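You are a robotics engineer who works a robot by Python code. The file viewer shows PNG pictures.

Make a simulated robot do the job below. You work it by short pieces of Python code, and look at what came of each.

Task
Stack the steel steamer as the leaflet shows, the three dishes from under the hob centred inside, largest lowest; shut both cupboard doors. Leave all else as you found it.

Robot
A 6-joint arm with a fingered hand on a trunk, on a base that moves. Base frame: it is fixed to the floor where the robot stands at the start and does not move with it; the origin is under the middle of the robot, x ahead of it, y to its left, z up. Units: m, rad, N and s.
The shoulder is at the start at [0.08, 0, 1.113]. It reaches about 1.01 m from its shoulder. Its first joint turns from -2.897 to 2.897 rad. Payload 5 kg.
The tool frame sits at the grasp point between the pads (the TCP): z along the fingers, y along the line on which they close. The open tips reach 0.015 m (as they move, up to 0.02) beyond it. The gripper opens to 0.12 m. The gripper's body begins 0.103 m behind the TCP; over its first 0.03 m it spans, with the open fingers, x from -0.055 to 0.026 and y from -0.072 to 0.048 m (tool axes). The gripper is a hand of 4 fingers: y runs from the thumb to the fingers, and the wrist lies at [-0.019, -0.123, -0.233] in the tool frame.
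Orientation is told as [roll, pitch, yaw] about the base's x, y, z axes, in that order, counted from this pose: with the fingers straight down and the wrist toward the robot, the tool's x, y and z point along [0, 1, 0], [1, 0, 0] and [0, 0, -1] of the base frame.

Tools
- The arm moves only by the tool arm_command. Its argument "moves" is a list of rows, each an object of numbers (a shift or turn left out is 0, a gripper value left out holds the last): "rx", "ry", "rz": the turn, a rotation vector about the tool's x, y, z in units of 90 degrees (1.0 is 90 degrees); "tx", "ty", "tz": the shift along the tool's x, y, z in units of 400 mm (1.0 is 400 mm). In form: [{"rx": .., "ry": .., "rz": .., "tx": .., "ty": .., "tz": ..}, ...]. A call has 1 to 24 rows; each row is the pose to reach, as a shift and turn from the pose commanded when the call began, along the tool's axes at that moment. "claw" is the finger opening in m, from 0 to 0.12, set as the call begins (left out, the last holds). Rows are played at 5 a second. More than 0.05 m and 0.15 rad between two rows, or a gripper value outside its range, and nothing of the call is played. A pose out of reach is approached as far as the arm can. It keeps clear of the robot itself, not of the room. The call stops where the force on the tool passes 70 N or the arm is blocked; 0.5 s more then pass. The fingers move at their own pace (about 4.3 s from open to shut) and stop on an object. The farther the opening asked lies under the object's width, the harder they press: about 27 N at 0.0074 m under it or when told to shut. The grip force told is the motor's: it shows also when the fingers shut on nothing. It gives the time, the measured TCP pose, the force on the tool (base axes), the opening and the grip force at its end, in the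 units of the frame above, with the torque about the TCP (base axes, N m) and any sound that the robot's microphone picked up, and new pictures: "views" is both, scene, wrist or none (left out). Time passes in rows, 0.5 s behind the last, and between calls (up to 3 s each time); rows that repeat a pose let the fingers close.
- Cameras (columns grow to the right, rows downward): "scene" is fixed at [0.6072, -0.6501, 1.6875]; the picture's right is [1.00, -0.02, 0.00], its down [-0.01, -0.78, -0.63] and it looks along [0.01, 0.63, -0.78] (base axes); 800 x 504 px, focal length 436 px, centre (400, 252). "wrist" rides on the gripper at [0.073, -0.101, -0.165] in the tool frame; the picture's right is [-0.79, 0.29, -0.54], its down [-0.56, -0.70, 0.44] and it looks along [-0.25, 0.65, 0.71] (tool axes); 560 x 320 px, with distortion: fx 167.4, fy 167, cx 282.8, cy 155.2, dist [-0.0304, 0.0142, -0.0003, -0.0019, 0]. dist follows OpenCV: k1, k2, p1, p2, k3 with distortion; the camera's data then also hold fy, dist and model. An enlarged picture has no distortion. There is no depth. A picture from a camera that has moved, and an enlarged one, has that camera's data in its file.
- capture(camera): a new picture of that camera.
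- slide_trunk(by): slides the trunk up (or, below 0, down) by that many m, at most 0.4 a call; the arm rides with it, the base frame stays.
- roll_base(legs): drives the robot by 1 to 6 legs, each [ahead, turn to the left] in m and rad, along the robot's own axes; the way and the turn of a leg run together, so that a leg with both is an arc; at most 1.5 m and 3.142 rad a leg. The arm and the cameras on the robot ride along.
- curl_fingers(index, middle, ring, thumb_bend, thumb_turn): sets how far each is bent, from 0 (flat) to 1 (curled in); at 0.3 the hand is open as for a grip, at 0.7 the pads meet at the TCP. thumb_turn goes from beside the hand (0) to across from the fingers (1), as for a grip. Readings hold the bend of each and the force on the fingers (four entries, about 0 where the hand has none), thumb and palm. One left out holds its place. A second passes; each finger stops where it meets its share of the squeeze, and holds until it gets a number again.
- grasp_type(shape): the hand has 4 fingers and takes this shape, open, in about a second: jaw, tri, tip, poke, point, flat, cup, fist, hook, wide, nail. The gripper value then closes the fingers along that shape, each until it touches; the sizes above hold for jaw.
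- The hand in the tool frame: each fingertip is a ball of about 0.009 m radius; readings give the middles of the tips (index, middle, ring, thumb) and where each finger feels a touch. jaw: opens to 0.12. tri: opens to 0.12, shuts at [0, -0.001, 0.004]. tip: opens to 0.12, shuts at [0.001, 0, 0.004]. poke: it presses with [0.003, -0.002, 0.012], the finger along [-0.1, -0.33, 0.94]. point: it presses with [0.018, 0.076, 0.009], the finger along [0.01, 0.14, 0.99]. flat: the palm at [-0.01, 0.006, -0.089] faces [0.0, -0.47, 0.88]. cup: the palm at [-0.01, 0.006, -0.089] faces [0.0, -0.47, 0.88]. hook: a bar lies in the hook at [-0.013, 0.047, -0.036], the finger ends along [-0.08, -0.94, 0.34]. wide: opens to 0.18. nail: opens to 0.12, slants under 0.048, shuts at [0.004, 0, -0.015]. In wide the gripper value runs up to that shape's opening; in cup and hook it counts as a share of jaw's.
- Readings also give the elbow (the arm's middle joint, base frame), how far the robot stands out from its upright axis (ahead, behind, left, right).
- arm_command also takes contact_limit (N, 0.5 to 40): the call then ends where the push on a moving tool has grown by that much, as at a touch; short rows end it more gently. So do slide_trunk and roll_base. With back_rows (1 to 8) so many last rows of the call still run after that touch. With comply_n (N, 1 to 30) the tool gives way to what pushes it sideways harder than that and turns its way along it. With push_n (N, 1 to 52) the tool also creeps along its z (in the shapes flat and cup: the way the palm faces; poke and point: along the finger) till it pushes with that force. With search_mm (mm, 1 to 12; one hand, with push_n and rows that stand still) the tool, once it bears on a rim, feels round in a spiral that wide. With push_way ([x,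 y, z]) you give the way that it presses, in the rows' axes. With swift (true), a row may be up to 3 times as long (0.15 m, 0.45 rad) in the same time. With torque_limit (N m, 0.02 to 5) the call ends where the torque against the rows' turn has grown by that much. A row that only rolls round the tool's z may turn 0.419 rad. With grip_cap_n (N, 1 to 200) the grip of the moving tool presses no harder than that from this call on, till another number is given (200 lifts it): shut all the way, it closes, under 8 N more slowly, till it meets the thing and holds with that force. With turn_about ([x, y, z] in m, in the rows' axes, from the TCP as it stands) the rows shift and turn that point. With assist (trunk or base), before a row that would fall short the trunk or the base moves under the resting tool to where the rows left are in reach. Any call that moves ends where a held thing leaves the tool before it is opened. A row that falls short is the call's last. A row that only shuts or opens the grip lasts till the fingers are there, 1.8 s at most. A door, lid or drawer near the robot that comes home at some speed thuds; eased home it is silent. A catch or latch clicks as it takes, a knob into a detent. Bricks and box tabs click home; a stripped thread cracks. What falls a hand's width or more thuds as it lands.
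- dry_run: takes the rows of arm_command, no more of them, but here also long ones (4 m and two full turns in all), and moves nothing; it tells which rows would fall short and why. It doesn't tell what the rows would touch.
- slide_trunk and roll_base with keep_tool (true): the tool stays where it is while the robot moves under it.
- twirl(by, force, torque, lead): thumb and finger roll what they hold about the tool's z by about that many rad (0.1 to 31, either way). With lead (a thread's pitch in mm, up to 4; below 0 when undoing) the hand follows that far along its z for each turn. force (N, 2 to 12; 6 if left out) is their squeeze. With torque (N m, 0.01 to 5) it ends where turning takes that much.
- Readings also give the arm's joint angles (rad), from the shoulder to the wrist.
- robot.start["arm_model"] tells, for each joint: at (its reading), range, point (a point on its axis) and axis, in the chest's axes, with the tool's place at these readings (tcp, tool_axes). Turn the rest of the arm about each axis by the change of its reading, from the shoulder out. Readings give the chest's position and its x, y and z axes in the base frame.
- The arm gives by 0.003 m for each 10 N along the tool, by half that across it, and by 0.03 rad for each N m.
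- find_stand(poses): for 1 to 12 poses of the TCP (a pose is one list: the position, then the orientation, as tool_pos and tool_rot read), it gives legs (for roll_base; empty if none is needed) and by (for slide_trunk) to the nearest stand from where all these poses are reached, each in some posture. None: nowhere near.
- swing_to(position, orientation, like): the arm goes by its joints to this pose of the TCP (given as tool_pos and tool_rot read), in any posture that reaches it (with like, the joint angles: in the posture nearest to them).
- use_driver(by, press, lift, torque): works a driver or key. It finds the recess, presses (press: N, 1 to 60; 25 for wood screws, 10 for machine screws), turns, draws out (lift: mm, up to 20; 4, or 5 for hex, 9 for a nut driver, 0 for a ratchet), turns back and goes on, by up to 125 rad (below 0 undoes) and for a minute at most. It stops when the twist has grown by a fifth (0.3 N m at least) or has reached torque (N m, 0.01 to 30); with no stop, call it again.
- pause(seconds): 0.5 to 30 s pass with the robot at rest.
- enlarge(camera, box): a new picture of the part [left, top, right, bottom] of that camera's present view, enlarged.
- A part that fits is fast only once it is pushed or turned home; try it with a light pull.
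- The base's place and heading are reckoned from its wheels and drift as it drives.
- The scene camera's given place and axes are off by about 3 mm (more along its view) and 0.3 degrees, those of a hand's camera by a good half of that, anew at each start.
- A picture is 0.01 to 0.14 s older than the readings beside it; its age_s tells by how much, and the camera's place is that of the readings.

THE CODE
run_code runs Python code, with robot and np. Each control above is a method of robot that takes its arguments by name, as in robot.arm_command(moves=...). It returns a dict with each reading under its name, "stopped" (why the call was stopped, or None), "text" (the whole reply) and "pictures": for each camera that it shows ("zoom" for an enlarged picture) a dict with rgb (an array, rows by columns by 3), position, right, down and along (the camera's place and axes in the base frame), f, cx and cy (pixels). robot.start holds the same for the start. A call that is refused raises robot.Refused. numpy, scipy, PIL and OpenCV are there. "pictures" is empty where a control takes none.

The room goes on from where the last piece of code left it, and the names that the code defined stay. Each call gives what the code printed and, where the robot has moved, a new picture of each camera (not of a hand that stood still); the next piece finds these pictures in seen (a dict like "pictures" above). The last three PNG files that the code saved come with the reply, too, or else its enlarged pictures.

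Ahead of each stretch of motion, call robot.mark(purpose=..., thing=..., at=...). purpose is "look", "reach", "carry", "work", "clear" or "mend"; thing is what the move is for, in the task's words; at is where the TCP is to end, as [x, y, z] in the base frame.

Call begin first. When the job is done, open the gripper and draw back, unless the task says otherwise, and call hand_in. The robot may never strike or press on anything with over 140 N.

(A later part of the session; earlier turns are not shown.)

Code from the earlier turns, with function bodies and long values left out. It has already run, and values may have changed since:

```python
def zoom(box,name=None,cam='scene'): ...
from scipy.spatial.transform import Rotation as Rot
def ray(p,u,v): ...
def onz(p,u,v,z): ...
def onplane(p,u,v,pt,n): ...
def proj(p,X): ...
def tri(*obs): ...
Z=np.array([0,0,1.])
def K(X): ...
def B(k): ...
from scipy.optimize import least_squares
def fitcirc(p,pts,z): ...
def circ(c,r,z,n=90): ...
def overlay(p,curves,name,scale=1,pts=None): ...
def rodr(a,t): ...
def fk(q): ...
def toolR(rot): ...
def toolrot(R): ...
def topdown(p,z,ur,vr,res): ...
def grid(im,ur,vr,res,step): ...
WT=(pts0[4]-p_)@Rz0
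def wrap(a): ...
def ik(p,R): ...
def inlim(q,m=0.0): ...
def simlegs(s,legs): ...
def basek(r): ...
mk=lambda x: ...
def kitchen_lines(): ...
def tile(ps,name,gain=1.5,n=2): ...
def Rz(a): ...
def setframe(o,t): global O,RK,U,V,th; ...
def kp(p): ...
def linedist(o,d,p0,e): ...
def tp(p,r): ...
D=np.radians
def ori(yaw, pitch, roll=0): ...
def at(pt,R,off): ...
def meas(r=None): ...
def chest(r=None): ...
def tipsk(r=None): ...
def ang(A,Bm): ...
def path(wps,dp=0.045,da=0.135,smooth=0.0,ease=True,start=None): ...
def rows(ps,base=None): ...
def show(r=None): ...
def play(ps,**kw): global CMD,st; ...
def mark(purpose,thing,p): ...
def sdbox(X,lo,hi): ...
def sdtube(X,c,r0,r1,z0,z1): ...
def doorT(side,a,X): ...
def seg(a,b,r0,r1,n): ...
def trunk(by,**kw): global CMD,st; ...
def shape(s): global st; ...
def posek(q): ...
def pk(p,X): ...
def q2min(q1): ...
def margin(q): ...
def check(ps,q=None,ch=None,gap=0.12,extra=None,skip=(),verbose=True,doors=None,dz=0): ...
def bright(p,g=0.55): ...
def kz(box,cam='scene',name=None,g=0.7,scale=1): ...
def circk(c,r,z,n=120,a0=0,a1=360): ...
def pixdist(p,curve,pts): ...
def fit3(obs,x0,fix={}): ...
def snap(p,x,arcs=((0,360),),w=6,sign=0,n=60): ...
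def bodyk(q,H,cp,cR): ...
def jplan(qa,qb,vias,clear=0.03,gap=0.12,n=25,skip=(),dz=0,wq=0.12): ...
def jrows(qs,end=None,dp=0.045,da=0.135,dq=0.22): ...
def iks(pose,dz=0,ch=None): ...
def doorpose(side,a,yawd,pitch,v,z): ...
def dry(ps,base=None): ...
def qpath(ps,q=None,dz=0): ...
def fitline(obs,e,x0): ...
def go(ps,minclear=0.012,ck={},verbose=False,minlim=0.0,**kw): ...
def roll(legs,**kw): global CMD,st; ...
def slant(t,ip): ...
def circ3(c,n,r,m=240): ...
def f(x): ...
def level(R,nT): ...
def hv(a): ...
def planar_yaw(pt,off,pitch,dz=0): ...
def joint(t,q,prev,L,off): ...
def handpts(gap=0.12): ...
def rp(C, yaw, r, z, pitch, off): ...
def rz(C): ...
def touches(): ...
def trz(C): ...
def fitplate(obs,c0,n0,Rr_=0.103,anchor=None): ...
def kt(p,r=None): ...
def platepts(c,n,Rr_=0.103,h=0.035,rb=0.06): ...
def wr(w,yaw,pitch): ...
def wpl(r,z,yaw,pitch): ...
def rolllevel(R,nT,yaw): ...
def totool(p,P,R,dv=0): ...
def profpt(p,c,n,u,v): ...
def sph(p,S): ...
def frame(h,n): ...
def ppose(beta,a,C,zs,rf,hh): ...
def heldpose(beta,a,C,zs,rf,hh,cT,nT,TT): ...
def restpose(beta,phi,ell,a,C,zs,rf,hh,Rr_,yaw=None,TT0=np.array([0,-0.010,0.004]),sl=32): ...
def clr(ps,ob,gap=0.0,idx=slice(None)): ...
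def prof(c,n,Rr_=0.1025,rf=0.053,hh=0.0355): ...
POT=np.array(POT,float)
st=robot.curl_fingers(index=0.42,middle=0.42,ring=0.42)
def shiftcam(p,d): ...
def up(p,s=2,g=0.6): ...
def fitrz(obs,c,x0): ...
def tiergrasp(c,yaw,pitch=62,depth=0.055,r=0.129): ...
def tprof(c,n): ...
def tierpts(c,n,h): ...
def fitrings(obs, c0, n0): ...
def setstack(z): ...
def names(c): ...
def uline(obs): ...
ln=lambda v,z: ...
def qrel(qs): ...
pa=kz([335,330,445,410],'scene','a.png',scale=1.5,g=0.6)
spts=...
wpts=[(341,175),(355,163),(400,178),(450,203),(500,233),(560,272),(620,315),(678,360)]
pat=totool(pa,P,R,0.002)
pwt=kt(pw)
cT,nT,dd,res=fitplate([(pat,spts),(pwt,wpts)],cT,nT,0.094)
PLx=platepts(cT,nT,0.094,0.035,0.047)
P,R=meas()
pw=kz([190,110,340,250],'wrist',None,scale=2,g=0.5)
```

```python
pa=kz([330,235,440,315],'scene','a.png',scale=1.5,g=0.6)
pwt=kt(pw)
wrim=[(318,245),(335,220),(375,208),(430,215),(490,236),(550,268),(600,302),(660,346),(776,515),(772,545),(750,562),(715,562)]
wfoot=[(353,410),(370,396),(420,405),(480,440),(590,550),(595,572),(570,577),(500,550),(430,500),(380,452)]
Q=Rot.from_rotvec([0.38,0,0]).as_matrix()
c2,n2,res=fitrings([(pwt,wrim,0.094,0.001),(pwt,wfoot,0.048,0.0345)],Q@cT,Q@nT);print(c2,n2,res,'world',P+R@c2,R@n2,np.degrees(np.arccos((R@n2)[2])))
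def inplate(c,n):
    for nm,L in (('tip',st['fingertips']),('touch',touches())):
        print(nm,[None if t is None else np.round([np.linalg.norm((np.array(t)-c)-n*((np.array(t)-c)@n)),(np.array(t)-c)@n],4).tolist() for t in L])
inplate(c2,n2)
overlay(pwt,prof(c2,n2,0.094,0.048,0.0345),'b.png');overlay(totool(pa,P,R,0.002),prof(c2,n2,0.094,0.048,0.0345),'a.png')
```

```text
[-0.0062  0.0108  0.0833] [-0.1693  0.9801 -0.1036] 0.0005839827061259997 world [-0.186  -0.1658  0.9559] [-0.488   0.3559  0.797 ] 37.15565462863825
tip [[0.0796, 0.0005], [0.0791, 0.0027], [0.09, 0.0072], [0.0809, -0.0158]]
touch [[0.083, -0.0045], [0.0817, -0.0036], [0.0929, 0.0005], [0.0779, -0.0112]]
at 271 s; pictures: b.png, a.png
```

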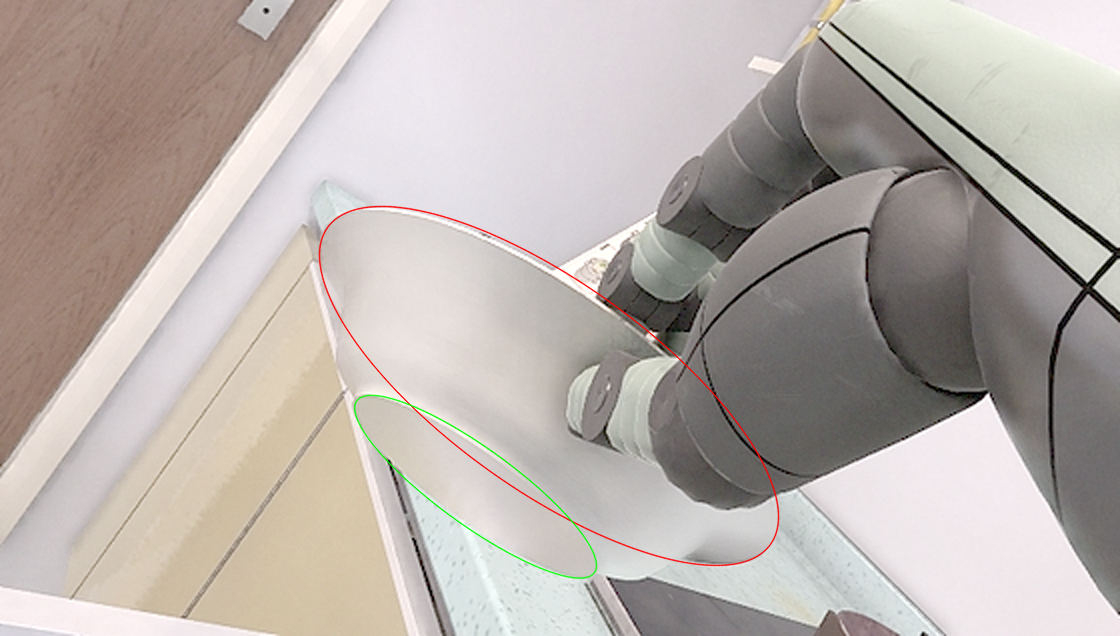

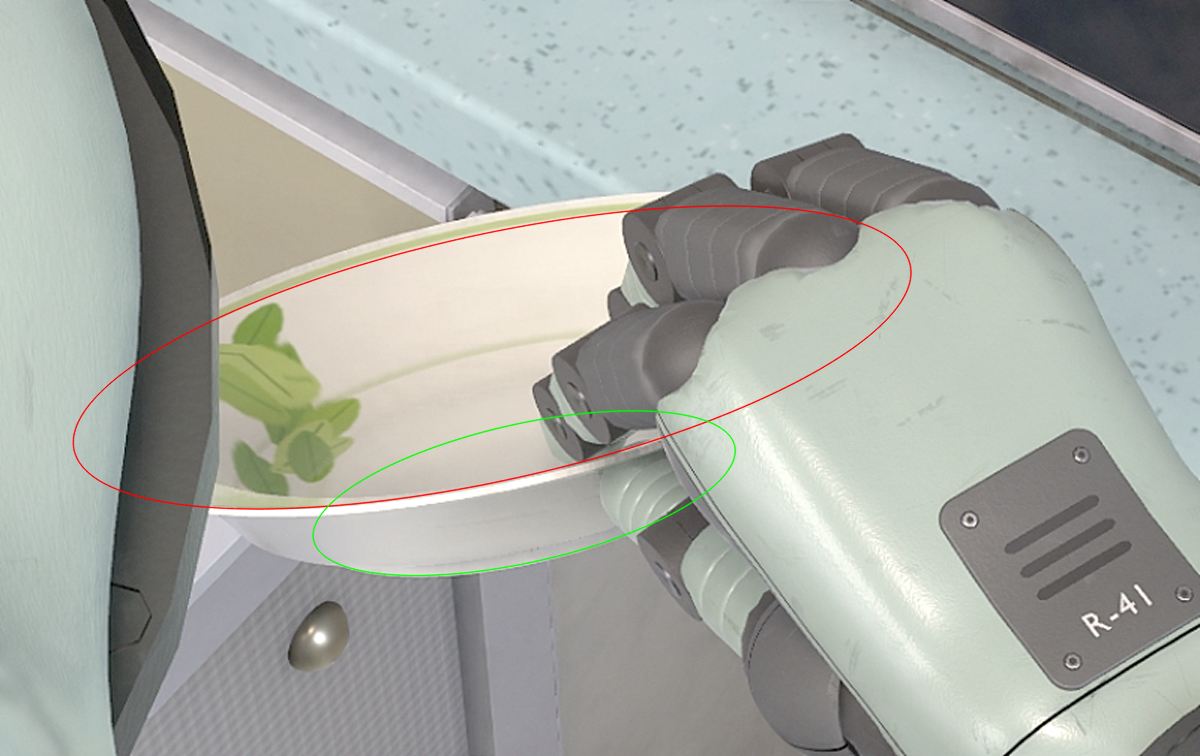

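```python
cT,nT=c2,n2;PLx=platepts(cT,nT,0.094,0.035,0.047);TT=np.array(st['fingertips'][3])
ZF=1.061-0.0835;aP=74;Cf=np.array([*POT[:2],0])-hv(aP)*0.004
arg=(aP,Cf,ZF,0.048,0.035)
hp=heldpose(36,*arg,cT,nT,TT);z_=hp[1][:,2];print(hp[0],'yaw %.1f pitch %.1f'%(np.degrees(np.arctan2(z_[1],z_[0])),np.degrees(-np.arcsin(z_[2]))),hp[1][2,0],hp[0]+hp[1]@WT)
CMD=meas()
W=[wr([0.115,-0.16,1.11],143,42),wr([0.10,-0.09,1.24],120,42),wr([0.10,-0.04,1.285],98,42),(hp[0]+[-0.01,-0.005,0.125],hp[1]),(hp[0]+Z*0.04,hp[1])]
ps=path(W,dp=0.028,da=0.08,smooth=1.2)
mark('carry','medium dish',hp[0])
go(ps,ck=dict(gap=0.0,extra=PLx),minclear=0.02,verbose=True)
print(st['fingertips']);P,R=meas()
pw=kz([190,110,340,250],'wrist',None,scale=2,g=0.5);overlay(kt(pw),prof(cT,nT,0.094,0.048,0.035),'b.png')
pa=kz([575,110,745,240],'scene',None,scale=1.5);overlay(totool(pa,P,R,0.003),prof(cT,nT,0.094,0.048,0.035),'a.png')
```

```text
[0.1965 0.2788 1.0811] yaw 77.3 pitch 41.9 -0.10172211680648388 [0.1761 0.0241 1.1481]
rows 28 clear 0.022 lim 0.08 step 0.09 every row is in reach
0 [-0.121 -0.181  1.007] [ 0.39 -0.2   2.18  1.51 -1.65 -1.16] lim 0.08 step 0.03 top 0.113 rail 0.191
1 [-0.118 -0.154  1.014] [ 0.37 -0.15  2.16  1.48 -1.59 -1.13] lim 0.13 step 0.06 top 0.106 rail 0.179
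2 [-0.114 -0.128  1.02 ] [ 0.35 -0.11  2.14  1.46 -1.54 -1.11] lim 0.17 step 0.06 top 0.106 rail 0.171
3 [-0.111 -0.102  1.026] [ 0.33 -0.07  2.12  1.42 -1.48 -1.08] lim 0.21 step 0.06 top 0.110 knobs 0.158
4 [-0.107 -0.075  1.033] [ 0.31 -0.03  2.1   1.39 -1.43 -1.05] lim 0.25 step 0.05 top 0.117 knobs 0.143
5 [-0.104 -0.049  1.041] [ 0.29  0.01  2.08  1.35 -1.37 -1.02] lim 0.29 step 0.05 top 0.124 knobs 0.134
6 [-0.098 -0.025  1.051] [ 0.27  0.05  2.07  1.31 -1.32 -0.98] lim 0.33 step 0.05 T2 0.121 knobs 0.131
7 [-0.092 -0.002  1.066] [ 0.26  0.09  2.07  1.26 -1.28 -0.92] lim 0.37 step 0.05 T2 0.111 knobs 0.137
8 [-0.085  0.018  1.082] [ 0.25  0.13  2.07  1.21 -1.25 -0.86] lim 0.41 step 0.06 T2 0.111 knobs 0.145
9 [-0.077  0.038  1.1  ] [ 0.24  0.17  2.07  1.14 -1.22 -0.8 ] lim 0.45 step 0.07 T2 0.118 knobs 0.155
10 [-0.07   0.058  1.118] [ 0.23  0.21  2.08  1.08 -1.19 -0.73] lim 0.49 step 0.07 T2 0.130 pot 0.151
11 [-0.062  0.077  1.135] [ 0.22  0.26  2.07  1.01 -1.17 -0.66] lim 0.49 step 0.07 pot 0.131 T2 0.146
12 [-0.053  0.097  1.152] [ 0.21  0.3   2.07  0.93 -1.15 -0.6 ] lim 0.50 step 0.07 pot 0.113 T2 0.163
13 [-0.042  0.116  1.168] [ 0.2   0.35  2.05  0.85 -1.13 -0.54] lim 0.51 step 0.08 pot 0.096 T2 0.179
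14 [-0.028  0.136  1.181] [ 0.19  0.39  2.04  0.77 -1.11 -0.48] lim 0.53 step 0.08 pot 0.078 T2 0.192
15 [-0.011  0.154  1.192] [ 0.18  0.42  2.02  0.68 -1.09 -0.42] lim 0.55 step 0.09 pot 0.063 T2 0.204
16 [0.007 0.172 1.201] [ 0.18  0.46  1.99  0.6  -1.06 -0.37] lim 0.57 step 0.09 pot 0.054 T2 0.215
17 [0.027 0.19  1.209] [ 0.18  0.49  1.96  0.51 -1.04 -0.32] lim 0.60 step 0.09 pot 0.051 T2 0.229
18 [0.048 0.206 1.215] [ 0.18  0.52  1.92  0.43 -1.01 -0.28] lim 0.64 step 0.08 pot 0.050 hood 0.224
19 [0.071 0.22  1.216] [ 0.19  0.55  1.88  0.38 -0.99 -0.26] lim 0.68 step 0.05 pot 0.049 wall 0.212
20 [0.096 0.233 1.215] [ 0.2   0.57  1.84  0.34 -0.96 -0.26] lim 0.73 step 0.05 pot 0.049 wall 0.200
21 [0.12  0.244 1.213] [ 0.22  0.59  1.79  0.3  -0.92 -0.26] lim 0.78 step 0.05 pot 0.051 wall 0.189
22 [0.145 0.255 1.209] [ 0.24  0.61  1.74  0.27 -0.89 -0.27] lim 0.83 step 0.05 pot 0.052 wall 0.178
23 [0.169 0.266 1.2  ] [ 0.25  0.62  1.68  0.24 -0.84 -0.27] lim 0.89 step 0.06 pot 0.048 wall 0.167
24 [0.185 0.273 1.18 ] [ 0.26  0.62  1.62  0.24 -0.77 -0.28] lim 0.90 step 0.07 pot 0.034 wall 0.160
25 [0.192 0.277 1.154] [ 0.27  0.59  1.57  0.25 -0.7  -0.31] lim 0.87 step 0.07 pot 0.024 wall 0.157
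26 [0.195 0.278 1.132] [ 0.27  0.58  1.54  0.27 -0.65 -0.34] lim 0.86 step 0.05 pot 0.022 wall 0.155
27 [0.196 0.279 1.121] [ 0.27  0.57  1.52  0.29 -0.62 -0.35] lim 0.85 step 0.03 pot 0.022 wall 0.155
t 274.8 stop: None | p [-0.0417  0.1156  1.1659] err mm [ 0.6 -0.7 -2.1] deg [-0.21  0.05 -0.19] F [ 0.5 -0.8 -3.1] T [-0.14 -0.1  -0.05] gap 0.0 grip 27.3 ff [17.5, 6.1, 2.3, 0.0, 26.6, 0.1] q [0.197, 0.344, 0.0, 2.058, 0.855, -1.133, -0.532] chest z 1.3778
   > touch: [[0.0089, 0.0004, 0.0032], [-0.0132, -0.0029, 0.0036], [-0.0351, -0.0037, -0.0035], [-0.0003, -0.0071, 0.0072]]
   > joints allow a turn about the tool's z of: [2.094, -1.571]
t 278.2 stop: None | p [0.197  0.2775 1.1204] err mm [ 0.5 -1.3 -0.7] deg [-0.17  0.16 -0.04] F [ 1.7  0.4 -3.5] T [-0.17  0.03  0.  ] gap 0.0 grip 27.1 ff [16.9, 6.0, 2.6, 0.0, 26.9, 0.0] q [0.278, 0.565, 0.0, 1.52, 0.29, -0.63, -0.353] chest z 1.3778
   > touch: [[0.0085, 0.0004, 0.0028], [-0.0134, -0.0029, 0.0025], [-0.0348, -0.0029, -0.0028], [-0.001, -0.0068, 0.0069]]
   > joints allow a turn about the tool's z of: [2.967, -2.793]
[[0.0064, 0.0044, 0.0037], [-0.0136, 0.004, 0.0048], [-0.0346, 0.0042, -0.0022], [-0.0002, -0.0121, 0.0041]]
at 278 s; pictures: scene, wrist, b.png, a.png
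```

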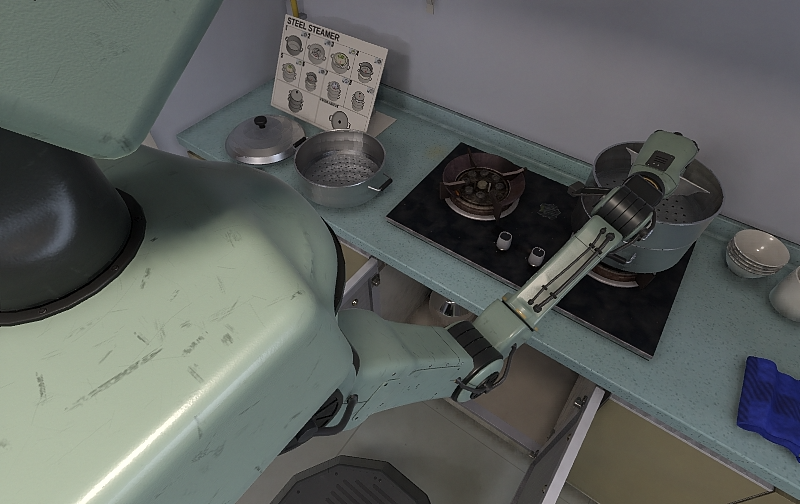

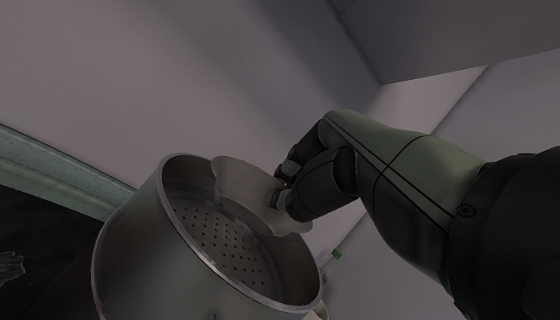

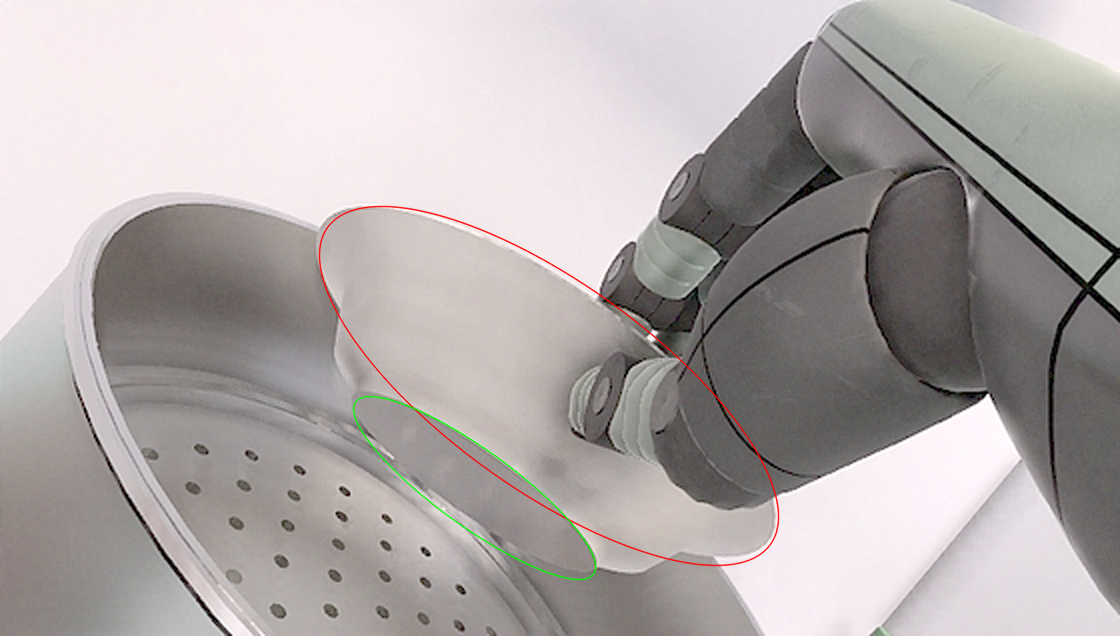

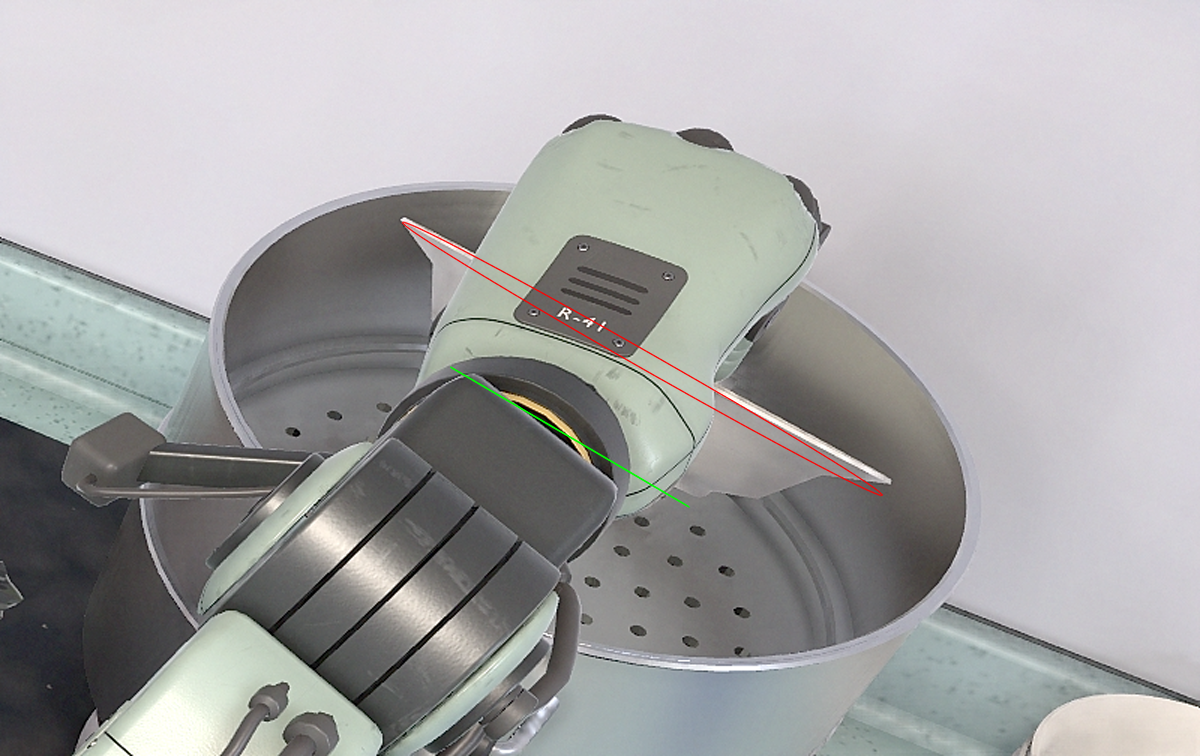

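```python
wrim=[(317,245),(335,217),(375,205),(430,212),(490,234),(550,267),(600,301),(660,346),(776,515),(768,542),(745,556),(710,557)]
wfoot=[(353,405),(370,393),(420,404),(480,440),(590,548),(594,568),(565,571),(500,545),(430,495)]
srim=[(403,219),(474,258),(718,387),(800,431),(890,482)]
pat=totool(pa,P,R,0.003);pwt=kt(pw)
cT,nT,res=fitrings([(pwt,wrim,0.094,0.001),(pwt,wfoot,0.048,0.0345),(pat,srim,0.094,0.001)],cT,nT);print(cT,nT,res,P+R@cT,R@nT);inplate(cT,nT)
wt=[(96,270),(115,232),(150,209),(200,204),(260,213),(318,233),(93,310),(108,380),(150,475),(200,565),(250,632)]
print('tier in wrist',fit3([(pw,wt)],[*POT[:2],1.061,0.1277],{3:0.1277,2:1.061}))
def cagepose(beta,phi,a,C,zs,rf,hh,yf=None):
    rel=phi-beta;X=[6,25,49,75,100,110]
    r_=np.interp(rel,X,[0.0795,0.069,0.0665,0.064,0.0615,0.0605]);z_=np.interp(rel,X,[0.0015,-0.001,-0.007,-0.011,-0.0145,-0.016]);s_=np.interp(rel,X,[0.0165,0.018,0.018,0.028,0.041,0.044])
    c,Fw=ppose(beta,a,C,zs,rf,hh)
    return at(c-Fw[:,0]*r_+Fw[:,2]*z_,ori(a,phi),[-0.003,(s_/2-0.003) if yf is None else yf,0.004]),s_-0.018
aP=75;Cf=np.array([*POT[:2],0])+hv(aP)*0.002;arg=(aP,Cf,ZF,0.048,0.035)
for phi in (50,60,70,75,80,85,90,95,100,105):
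    print(phi,[clr((cagepose(b,phi,*arg)[0][0]-ori(aP,phi)[:,1]*0.002,ori(aP,phi)),'pot',max(0,cagepose(b,phi,*arg)[1]),slice(48,None))[0] for b in (30,25,20,16,12,8,4,0)])
check([cagepose(b,phi,*arg)[0] for b,phi in ((30,52),(22,72),(10,92),(0,103))],gap=0.01);
```

```text
[-0.0059  0.0127  0.0845] [-0.1562  0.9822 -0.1045] 0.0009240861460462255 [0.2167 0.3465 1.0736] [0.1516 0.5698 0.8077]
tip [[0.0822, -0.0016], [0.0806, 0.001], [0.0916, 0.0052], [0.0827, -0.0168]]
touch [[0.0837, -0.0057], [0.0837, -0.0055], [0.0933, -0.0016], [0.0793, -0.0118]]
tier in wrist (array([0.2084, 0.3234, 1.061 , 0.1277]), np.float64(0.0008905946678721452))
50 [0.0175, 0.0071, -0.0031, -0.0123, -0.0168, -0.0147, -0.0147, -0.0141]
60 [0.0273, 0.0157, 0.0045, -0.0032, -0.0102, -0.0158, -0.0153, -0.0146]
70 [0.0371, 0.0256, 0.0142, 0.0049, -0.0032, -0.0089, -0.0138, -0.0179]
75 [0.0415, 0.0303, 0.0186, 0.0092, 0.0006, -0.0053, -0.0104, -0.0145]
80 [0.0449, 0.0335, 0.0222, 0.0139, 0.0051, -0.0022, -0.006, -0.0097]
85 [0.0469, 0.0356, 0.0256, 0.0173, 0.01, 0.002, -0.0033, -0.0064]
90 [0.0481, 0.0378, 0.0277, 0.0208, 0.0134, 0.0067, 0.0001, -0.0032]
95 [0.0494, 0.039, 0.0301, 0.0228, 0.0167, 0.0105, 0.0047, 0.0004]
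100 [0.0511, 0.0406, 0.0309, 0.0246, 0.0187, 0.0141, 0.0094, 0.0047]
105 [0.0532, 0.0423, 0.0325, 0.0257, 0.0206, 0.0163, 0.0127, 0.0104]
0 [0.195 0.281 1.066] [ 0.22  0.58  1.45 -0.01 -0.72  0.01] lim 0.86 step 0.36 pot 0.019 knobs 0.230
1 [0.193 0.271 1.048] [ 0.22  0.74  1.33 -0.01 -1.11  0.01] lim 0.90 step 0.39 pot 0.020 knobs 0.216
2 [0.189 0.256 1.024] [ 0.22  0.93  1.04 -0.   -1.36  0.01] lim 0.65 step 0.30 pot 0.014 knobs 0.193
3 [0.187 0.249 1.005] [ 0.22  1.09  0.71 -0.   -1.38  0.01] lim 0.63 step 0.32 pot 0.011 knobs 0.177
at 278 s; pictures: none, as the robot has not moved
```

```python
TT=np.array(st['fingertips'][3]);hp=heldpose(35,*arg,cT,nT,TT)
c1_=cagepose(27,53,*arg)[0];c1_=(c1_[0],Rot.from_rotvec(hv(aP)*D(-3)).as_matrix()@c1_[1]);print(hp[0],hp[1][2,0],c1_[0],c1_[1][2,0])
CMD=meas();ps=path([(hp[0]+Z*0.003,hp[1]),c1_],dp=0.005,da=0.05,smooth=0.5)
go(ps,ck=dict(gap=0.0),minclear=0.004,contact_limit=7)
print(st['fingertips']);P,R=meas();cw,Fw=ppose(27,*arg)
pw=kz([170,90,360,270],'wrist',None,scale=2,g=0.5);overlay(pw,prof(cw,Fw[:,2],0.094,0.048,0.035),'b.png')
pa=kz([575,110,745,240],'scene',None,scale=1.5);pas=shiftcam(pa,[0,-0.003,0]);overlay(pas,prof(cw,Fw[:,2],0.094,0.048,0.035),'a.png')
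```

```text
[0.1965 0.2811 1.0791] -0.10662933464688085 [0.1945 0.2773 1.0602] -0.052335956242943814
rows 14 clear 0.016 lim 0.81 step 0.09 every row is in reach
t 281.5 stop: None | p [0.1957 0.2766 1.0617] err mm [ 1.2 -0.7  1.5] deg [ 0.42 -0.3  -0.  ] F [ 0.1 -0.2 -0.1] T [ 0.08 -0.04  0.  ] gap 0.0 grip 27.0 ff [17.1, 6.4, 2.7, 0.1, 25.1, 0.0] q [0.215, 0.578, 0.0, 1.452, -0.049, -0.73, -0.014] chest z 1.3778
   > touch: [[0.0076, -0.0029, 0.0036], [-0.0135, -0.0027, 0.0049], [-0.0358, -0.0032, -0.001], [-0.0008, -0.0065, 0.0029]]
   > joints allow a turn about the tool's z of: [2.269, -2.094]
[[0.0071, 0.0034, 0.004], [-0.0143, 0.0044, 0.0043], [-0.0346, 0.0042, -0.0022], [-0.0012, -0.013, 0.0046]]
at 282 s; pictures: scene, wrist, b.png, a.png
```

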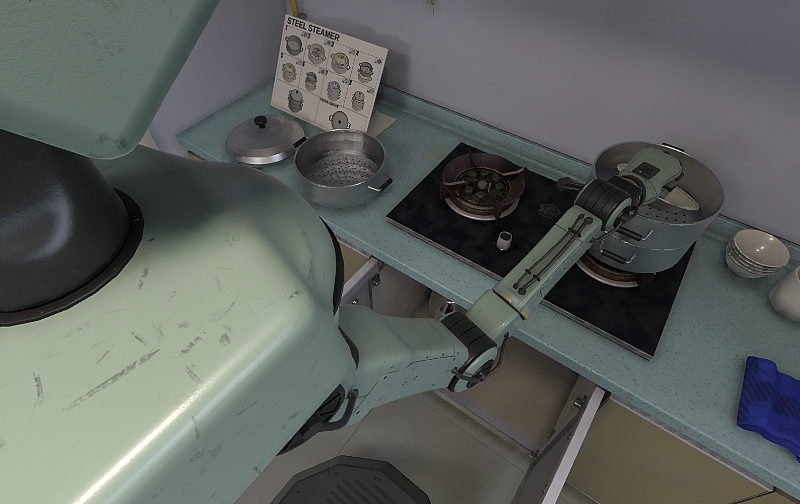

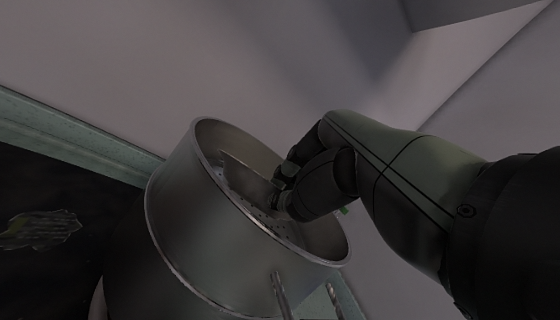

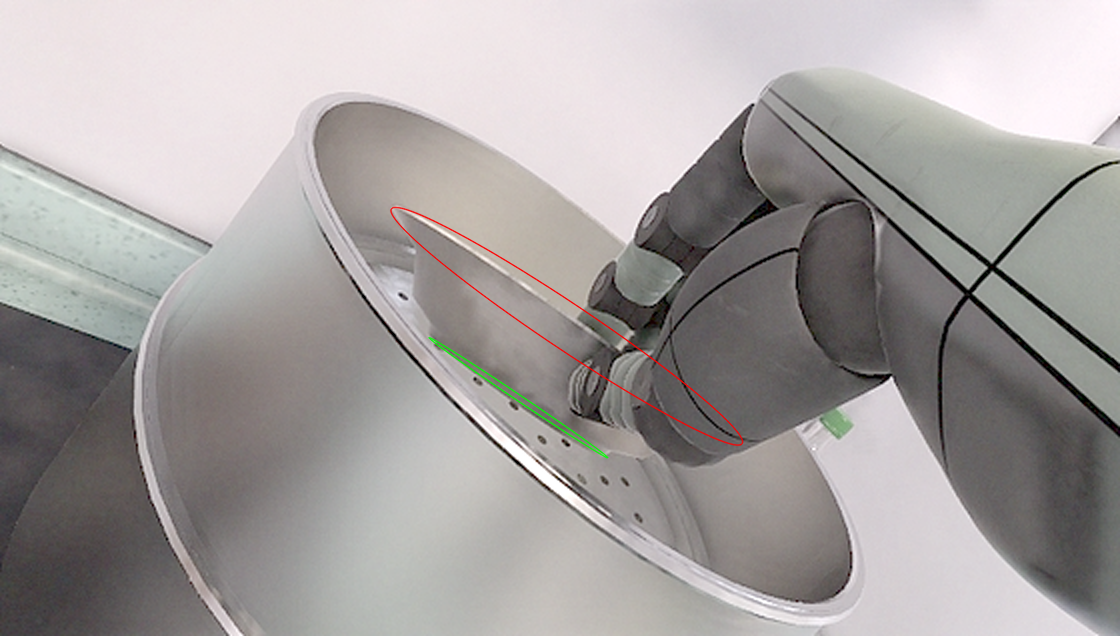

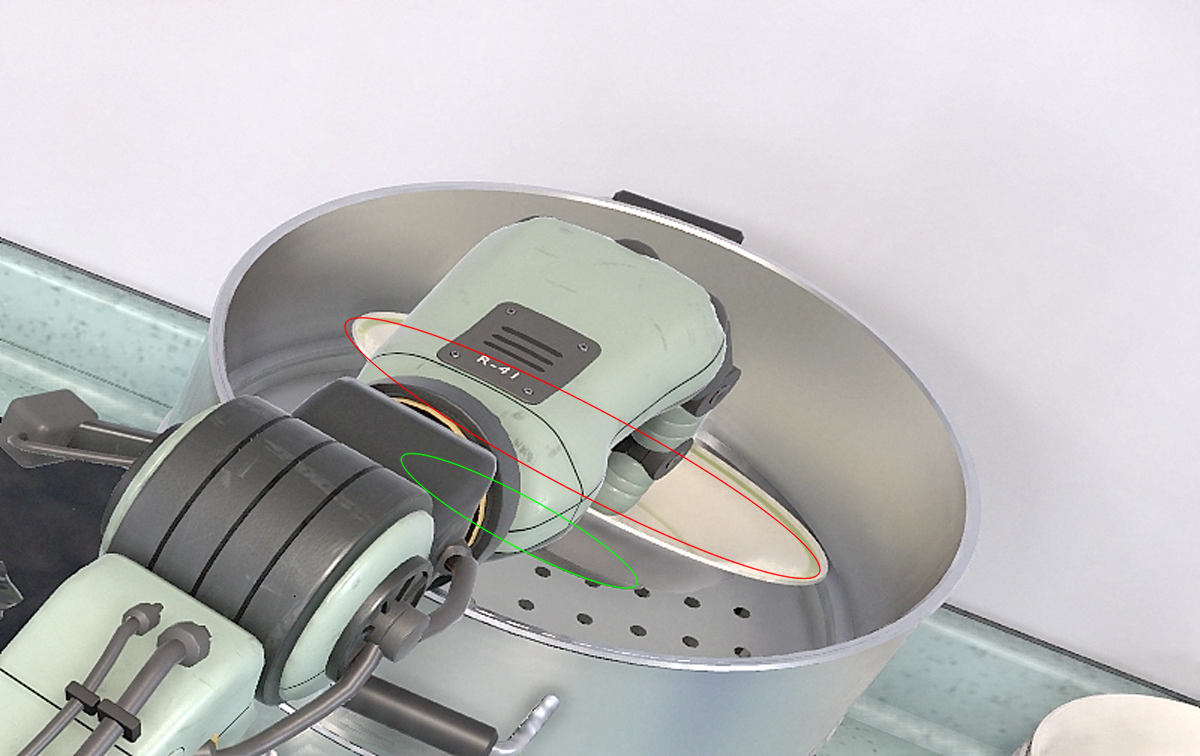

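```python
srim=[(368,358),(354,338),(354,320),(372,312),(408,315),(696,440),(750,478),(800,520),(827,562),(818,582),(785,585),(730,569),(660,541),(590,507)]
wrim=[(395,212),(405,209),(450,236),(500,269),(560,311),(615,351)]
cw,nw,res=fitrings([(pw,wrim,0.094,0.001),(pas,srim,0.094,0.001)],cw,Fw[:,2])
def report(cw,nw,rf=0.048,hh=0.035):
    ft=circ3(cw-nw*hh,nw,rf);F_=ft[ft[:,2].argmin()];az=np.degrees(np.arctan2(nw[1],nw[0]))
    print('c',cw,'beta %.1f az %.1f'%(np.degrees(np.arccos(nw[2])),az),'foot z %.4f'%F_[2],'final centre off',(F_-hv(az)*rf)[:2]-POT[:2]);P,R=meas();inplate(R.T@(cw-P),R.T@nw)
report(cw,nw);print(res)
```

```text
c [0.218  0.3493 1.0296] beta 23.7 az 72.9 foot z 0.9783 final centre off [0.0028 0.0111]
tip [[0.0777, -0.0006], [0.0777, 0.0016], [0.0889, 0.0058], [0.0847, -0.0147]]
touch [[0.0811, -0.0059], [0.0805, -0.005], [0.0918, -0.0011], [0.083, -0.0082]]
0.0006647122933919773
at 282 s; pictures: none, as the robot has not moved
```

```python
TT=np.array(st['fingertips'][3]);Cf=np.array([*POT[:2],0])+hv(aP)*0.003;arg=(aP,Cf,0.978,0.048,0.035)
def thumbpose(beta,phi,r_,z_,TT0):
    c,Fw=ppose(beta,*arg);return at(c-Fw[:,0]*r_+Fw[:,2]*z_,ori(aP,phi),TT0)
W=[thumbpose(21,64,0.087,-0.0145,TT),thumbpose(17,76,0.090,-0.0135,TT),restpose(13,85,0.007,*arg,0.094,TT0=TT+[0,-0.002,0],sl=31)]
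for w in W: print(w[0],clr(w,'pot',0.008))
CMD=meas();ps=path(W,dp=0.005,da=0.06,smooth=0.5)
go(ps,ck=dict(gap=0.008),minclear=0.004,contact_limit=7,grip_cap_n=8)
print(st['fingertips']);P,R=meas();cw,Fw=ppose(13,*arg)
pw=kz([170,70,360,250],'wrist',None,scale=2,g=0.5);overlay(pw,prof(cw,Fw[:,2],0.094,0.048,0.035),'b.png')
pa=kz([575,110,745,240],'scene',None,scale=1.5);pas=shiftcam(pa,[0,-0.003,0]);overlay(pas,prof(cw,Fw[:,2],0.094,0.048,0.035),'a.png')
```

```text
[0.1931 0.2653 1.0554] (0.0144, 54)
[0.1918 0.2603 1.0465] (0.0153, 54)
[0.1903 0.2548 1.0368] (0.0133, 54)
rows 11 clear 0.013 lim 0.69 step 0.08 every row is in reach
t 284.2 stop: None | p [0.1903 0.2566 1.0399] err mm [-0.   1.8  3.1] deg [ 0.39 -0.05 -0.22] F [-0.5  1.3  2.2] T [ 0.46 -0.13  0.12] gap 0.0 grip 8.6 ff [10.2, 11.9, 0.0, 0.1, 16.9, 0.0] q [0.227, 0.848, 0.0, 1.204, -0.003, -1.312, 0.005] chest z 1.3779
   > touch: [[0.0102, 0.0025, 0.0081], [-0.0183, 0.0039, 0.0135], -, [-0.0009, -0.0168, -0.0021]]
   > joints allow a turn about the tool's z of: [1.222, -1.047]
[[0.0082, 0.0077, 0.0047], [-0.015, 0.0078, 0.0063], [-0.0358, 0.0087, -0.001], [-0.0007, -0.0232, 0.0058]]
at 284 s; pictures: scene, wrist, b.png, a.png
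```

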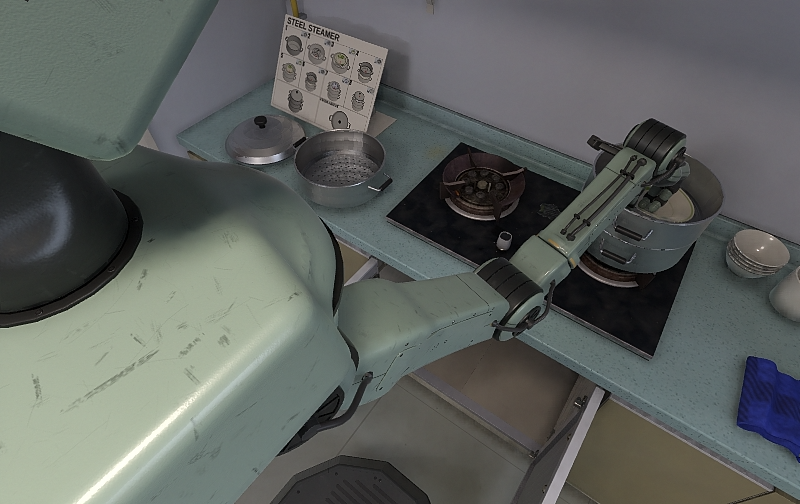

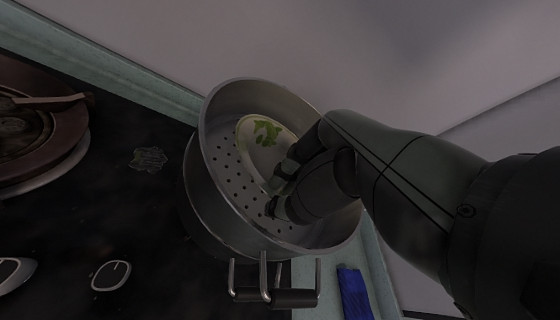

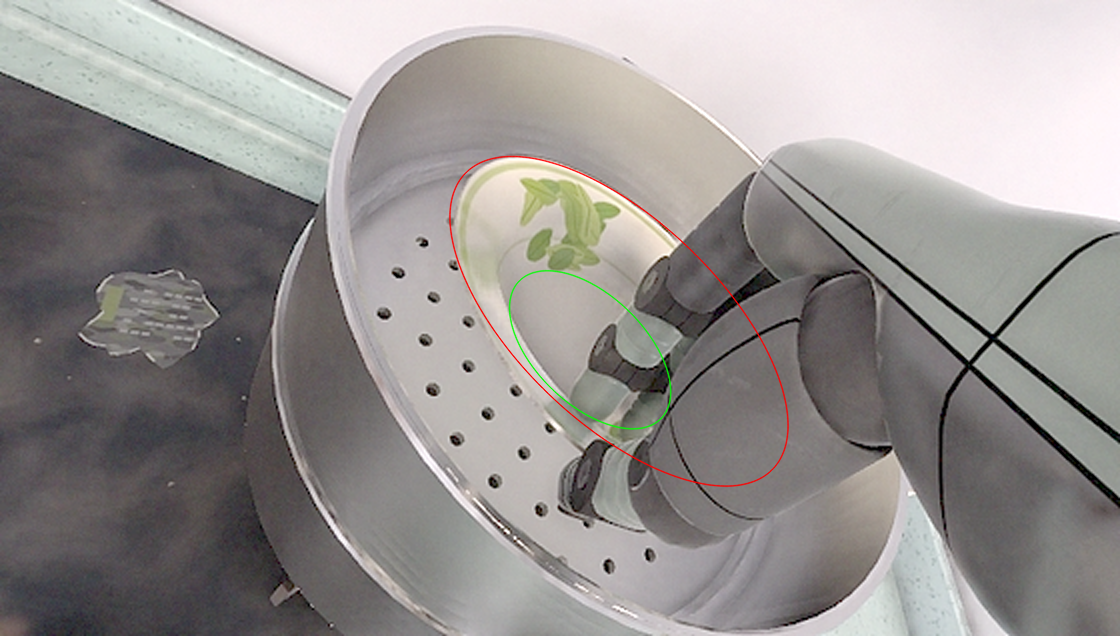

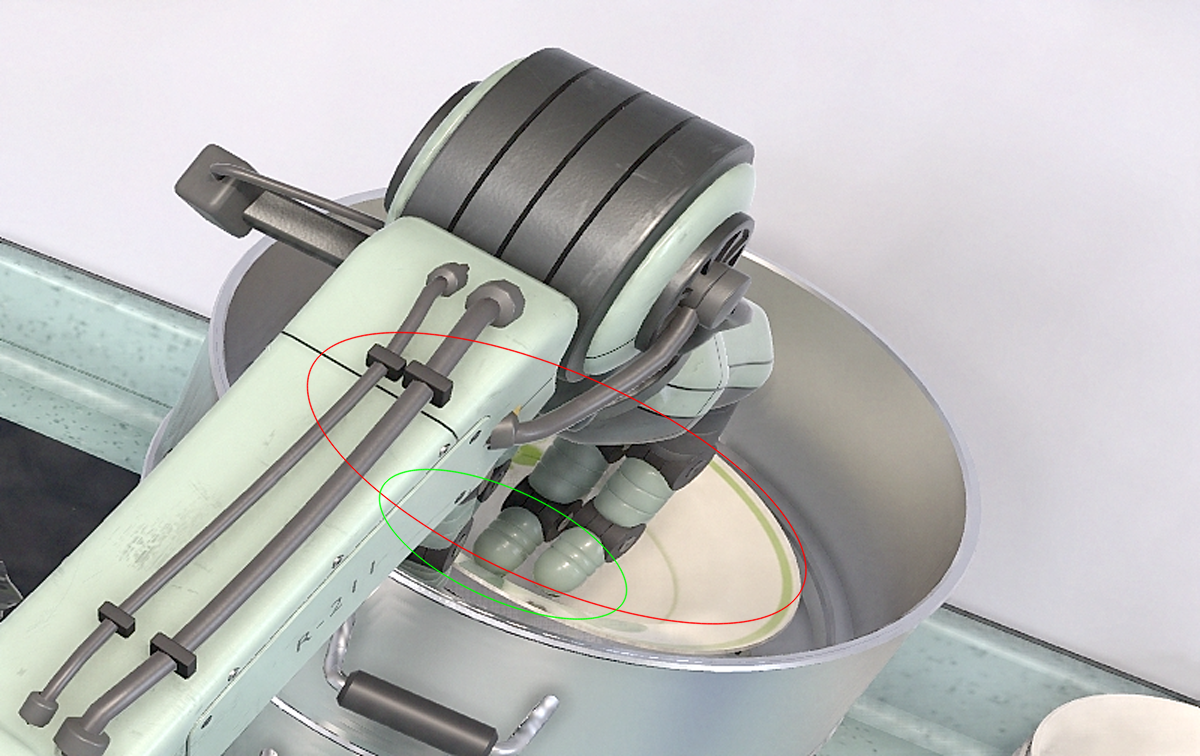

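```python
srim=[(716,455),(760,495),(795,550),(801,595),(785,632),(740,651),(680,651),(600,632),(520,598),(455,560)]
wrim=[(455,230),(464,182),(490,160),(525,157),(570,169),(630,203),(678,243),(464,285),(495,350),(545,418),(578,450)]
cw,nw,res=fitrings([(pw,wrim,0.094,0.001),(pas,srim,0.094,0.001)],cw,Fw[:,2]);report(cw,nw);print(res)
rz(np.array([*POT[:2],0]));print(clr(meas(),'pot',0.026,slice(48,None)))
wt=[(349,200),(362,125),(410,62),(490,36),(580,50),(680,100),(755,165),(362,285),(410,395),(500,512),(620,598),(750,628),(840,603),(888,545),(898,470)]
print('tier in wrist',fit3([(pw,wt)],[*POT[:2],1.061,0.1277],{3:0.1277}))
H=handpts(0.026);overlay(kt(pw),sph(kt(pw),H[52:62:1]),'b.png')
```

```text
c [0.2139 0.3207 1.0282] beta 11.9 az 60.0 foot z 0.9840 final centre off [ 0.001  -0.0077]
tip [[0.0619, -0.0051], [0.0605, -0.0054], [0.0679, 0.0029], [0.0897, -0.0147]]
touch [[0.0662, -0.01], [0.0628, -0.0132], None, [0.0859, -0.0053]]
0.0010923154963920969
tips r,z [[0.0598, 1.036], [0.0603, 1.0343], [0.0679, 1.0417], [0.0897, 1.0319]] [[0.0082, 0.0077, 0.0047], [-0.015, 0.0078, 0.0063], [-0.0358, 0.0087, -0.001], [-0.0007, -0.0232, 0.0058]]
(0.0093, 7)
tier in wrist (array([0.2094, 0.3204, 1.0597, 0.1277]), np.float64(0.000568676975629645))
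at 284 s; pictures: b.png
```

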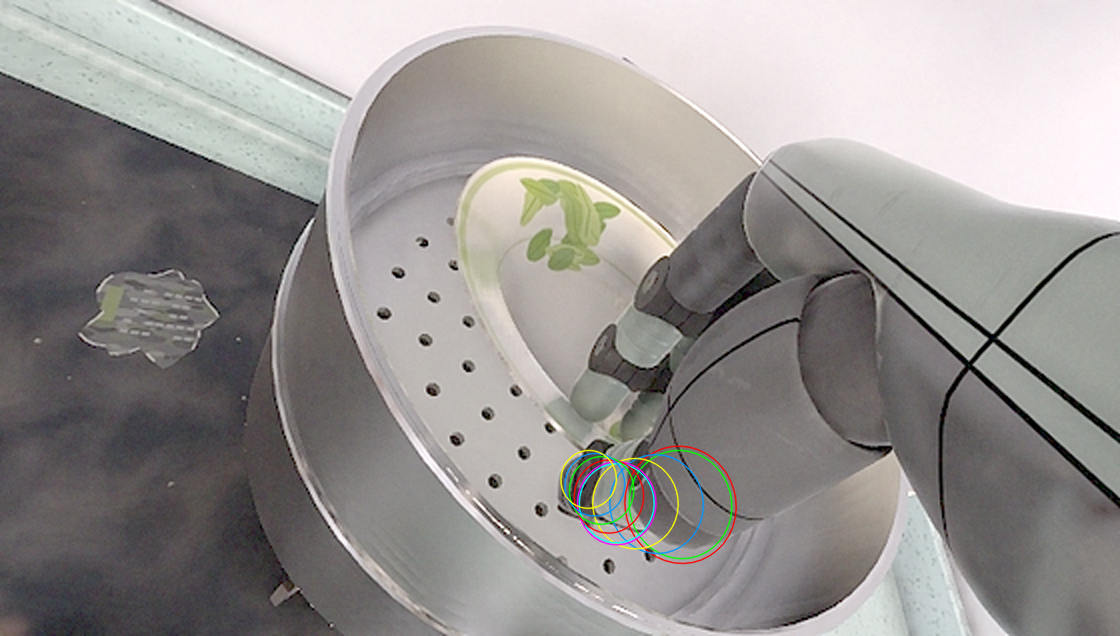

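```python
def fitrest(obs,x0,zs,Rr_,rf,hh):
    def f(x):
        c,Fw=ppose(x[2],x[3],x[:2],zs,rf,hh);return np.concatenate([pixdist(p,circ3(c-Fw[:,2]*0.001,Fw[:,2],Rr_,360),pts) for p,pts in obs])
    s=least_squares(f,x0,x_scale=[0.001,0.001,0.5,3]);return s.x,np.sqrt(np.mean(s.fun**2))
for obs in ([(pw,wrim)],[(pas,srim)],[(pw,wrim),(pas,srim)]):
    x,res=fitrest(obs,[0.21,0.322,10,70],0.978,0.094,0.048,0.035);print(x[:2]-POT[:2],x[2:],res);c_,F_=ppose(x[2],x[3],x[:2],0.978,0.048,0.035);report(c_,F_[:,2])
overlay(pw,prof(c_,F_[:,2],0.094,0.048,0.035)[:1],'b.png');overlay(pas,prof(c_,F_[:,2],0.094,0.048,0.035)[:1],'a.png',pts=tipsk())
```

```text
[-0.0006 -0.0012] [11.8041 54.3405] 0.00043225414771898643
c [0.2135 0.3264 1.0221] beta 11.8 az 54.3 foot z 0.9780 final centre off [-0.0009 -0.001 ]
tip [[0.0679, 0.0002], [0.0671, 0.0003], [0.0743, 0.009], [0.0962, -0.009]]
touch [[0.0722, -0.0047], [0.0695, -0.0074], None, [0.0923, 0.0004]]
[0.0023 0.0025] [12.3806 51.7444] 0.0003782115768941641
c [0.217  0.3303 1.0225] beta 12.4 az 51.7 foot z 0.9780 final centre off [0.0024 0.0025]
tip [[0.0727, -0.0019], [0.0713, -0.0014], [0.0775, 0.0075], [0.1007, -0.0111]]
touch [[0.077, -0.0068], [0.0735, -0.0092], None, [0.0968, -0.0017]]
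[0.0017 0.0004] [11.4165 60.7014] 0.0012479496272303331
c [0.2149 0.3283 1.0218] beta 11.4 az 60.7 foot z 0.9780 final centre off [0.0016 0.0005]
tip [[0.0702, 0.0003], [0.0692, -0.0001], [0.076, 0.0081], [0.0984, -0.0091]]
touch [[0.0745, -0.0046], [0.0715, -0.008], None, [0.0945, 0.0003]]
at 284 s; pictures: b.png, a.png
```

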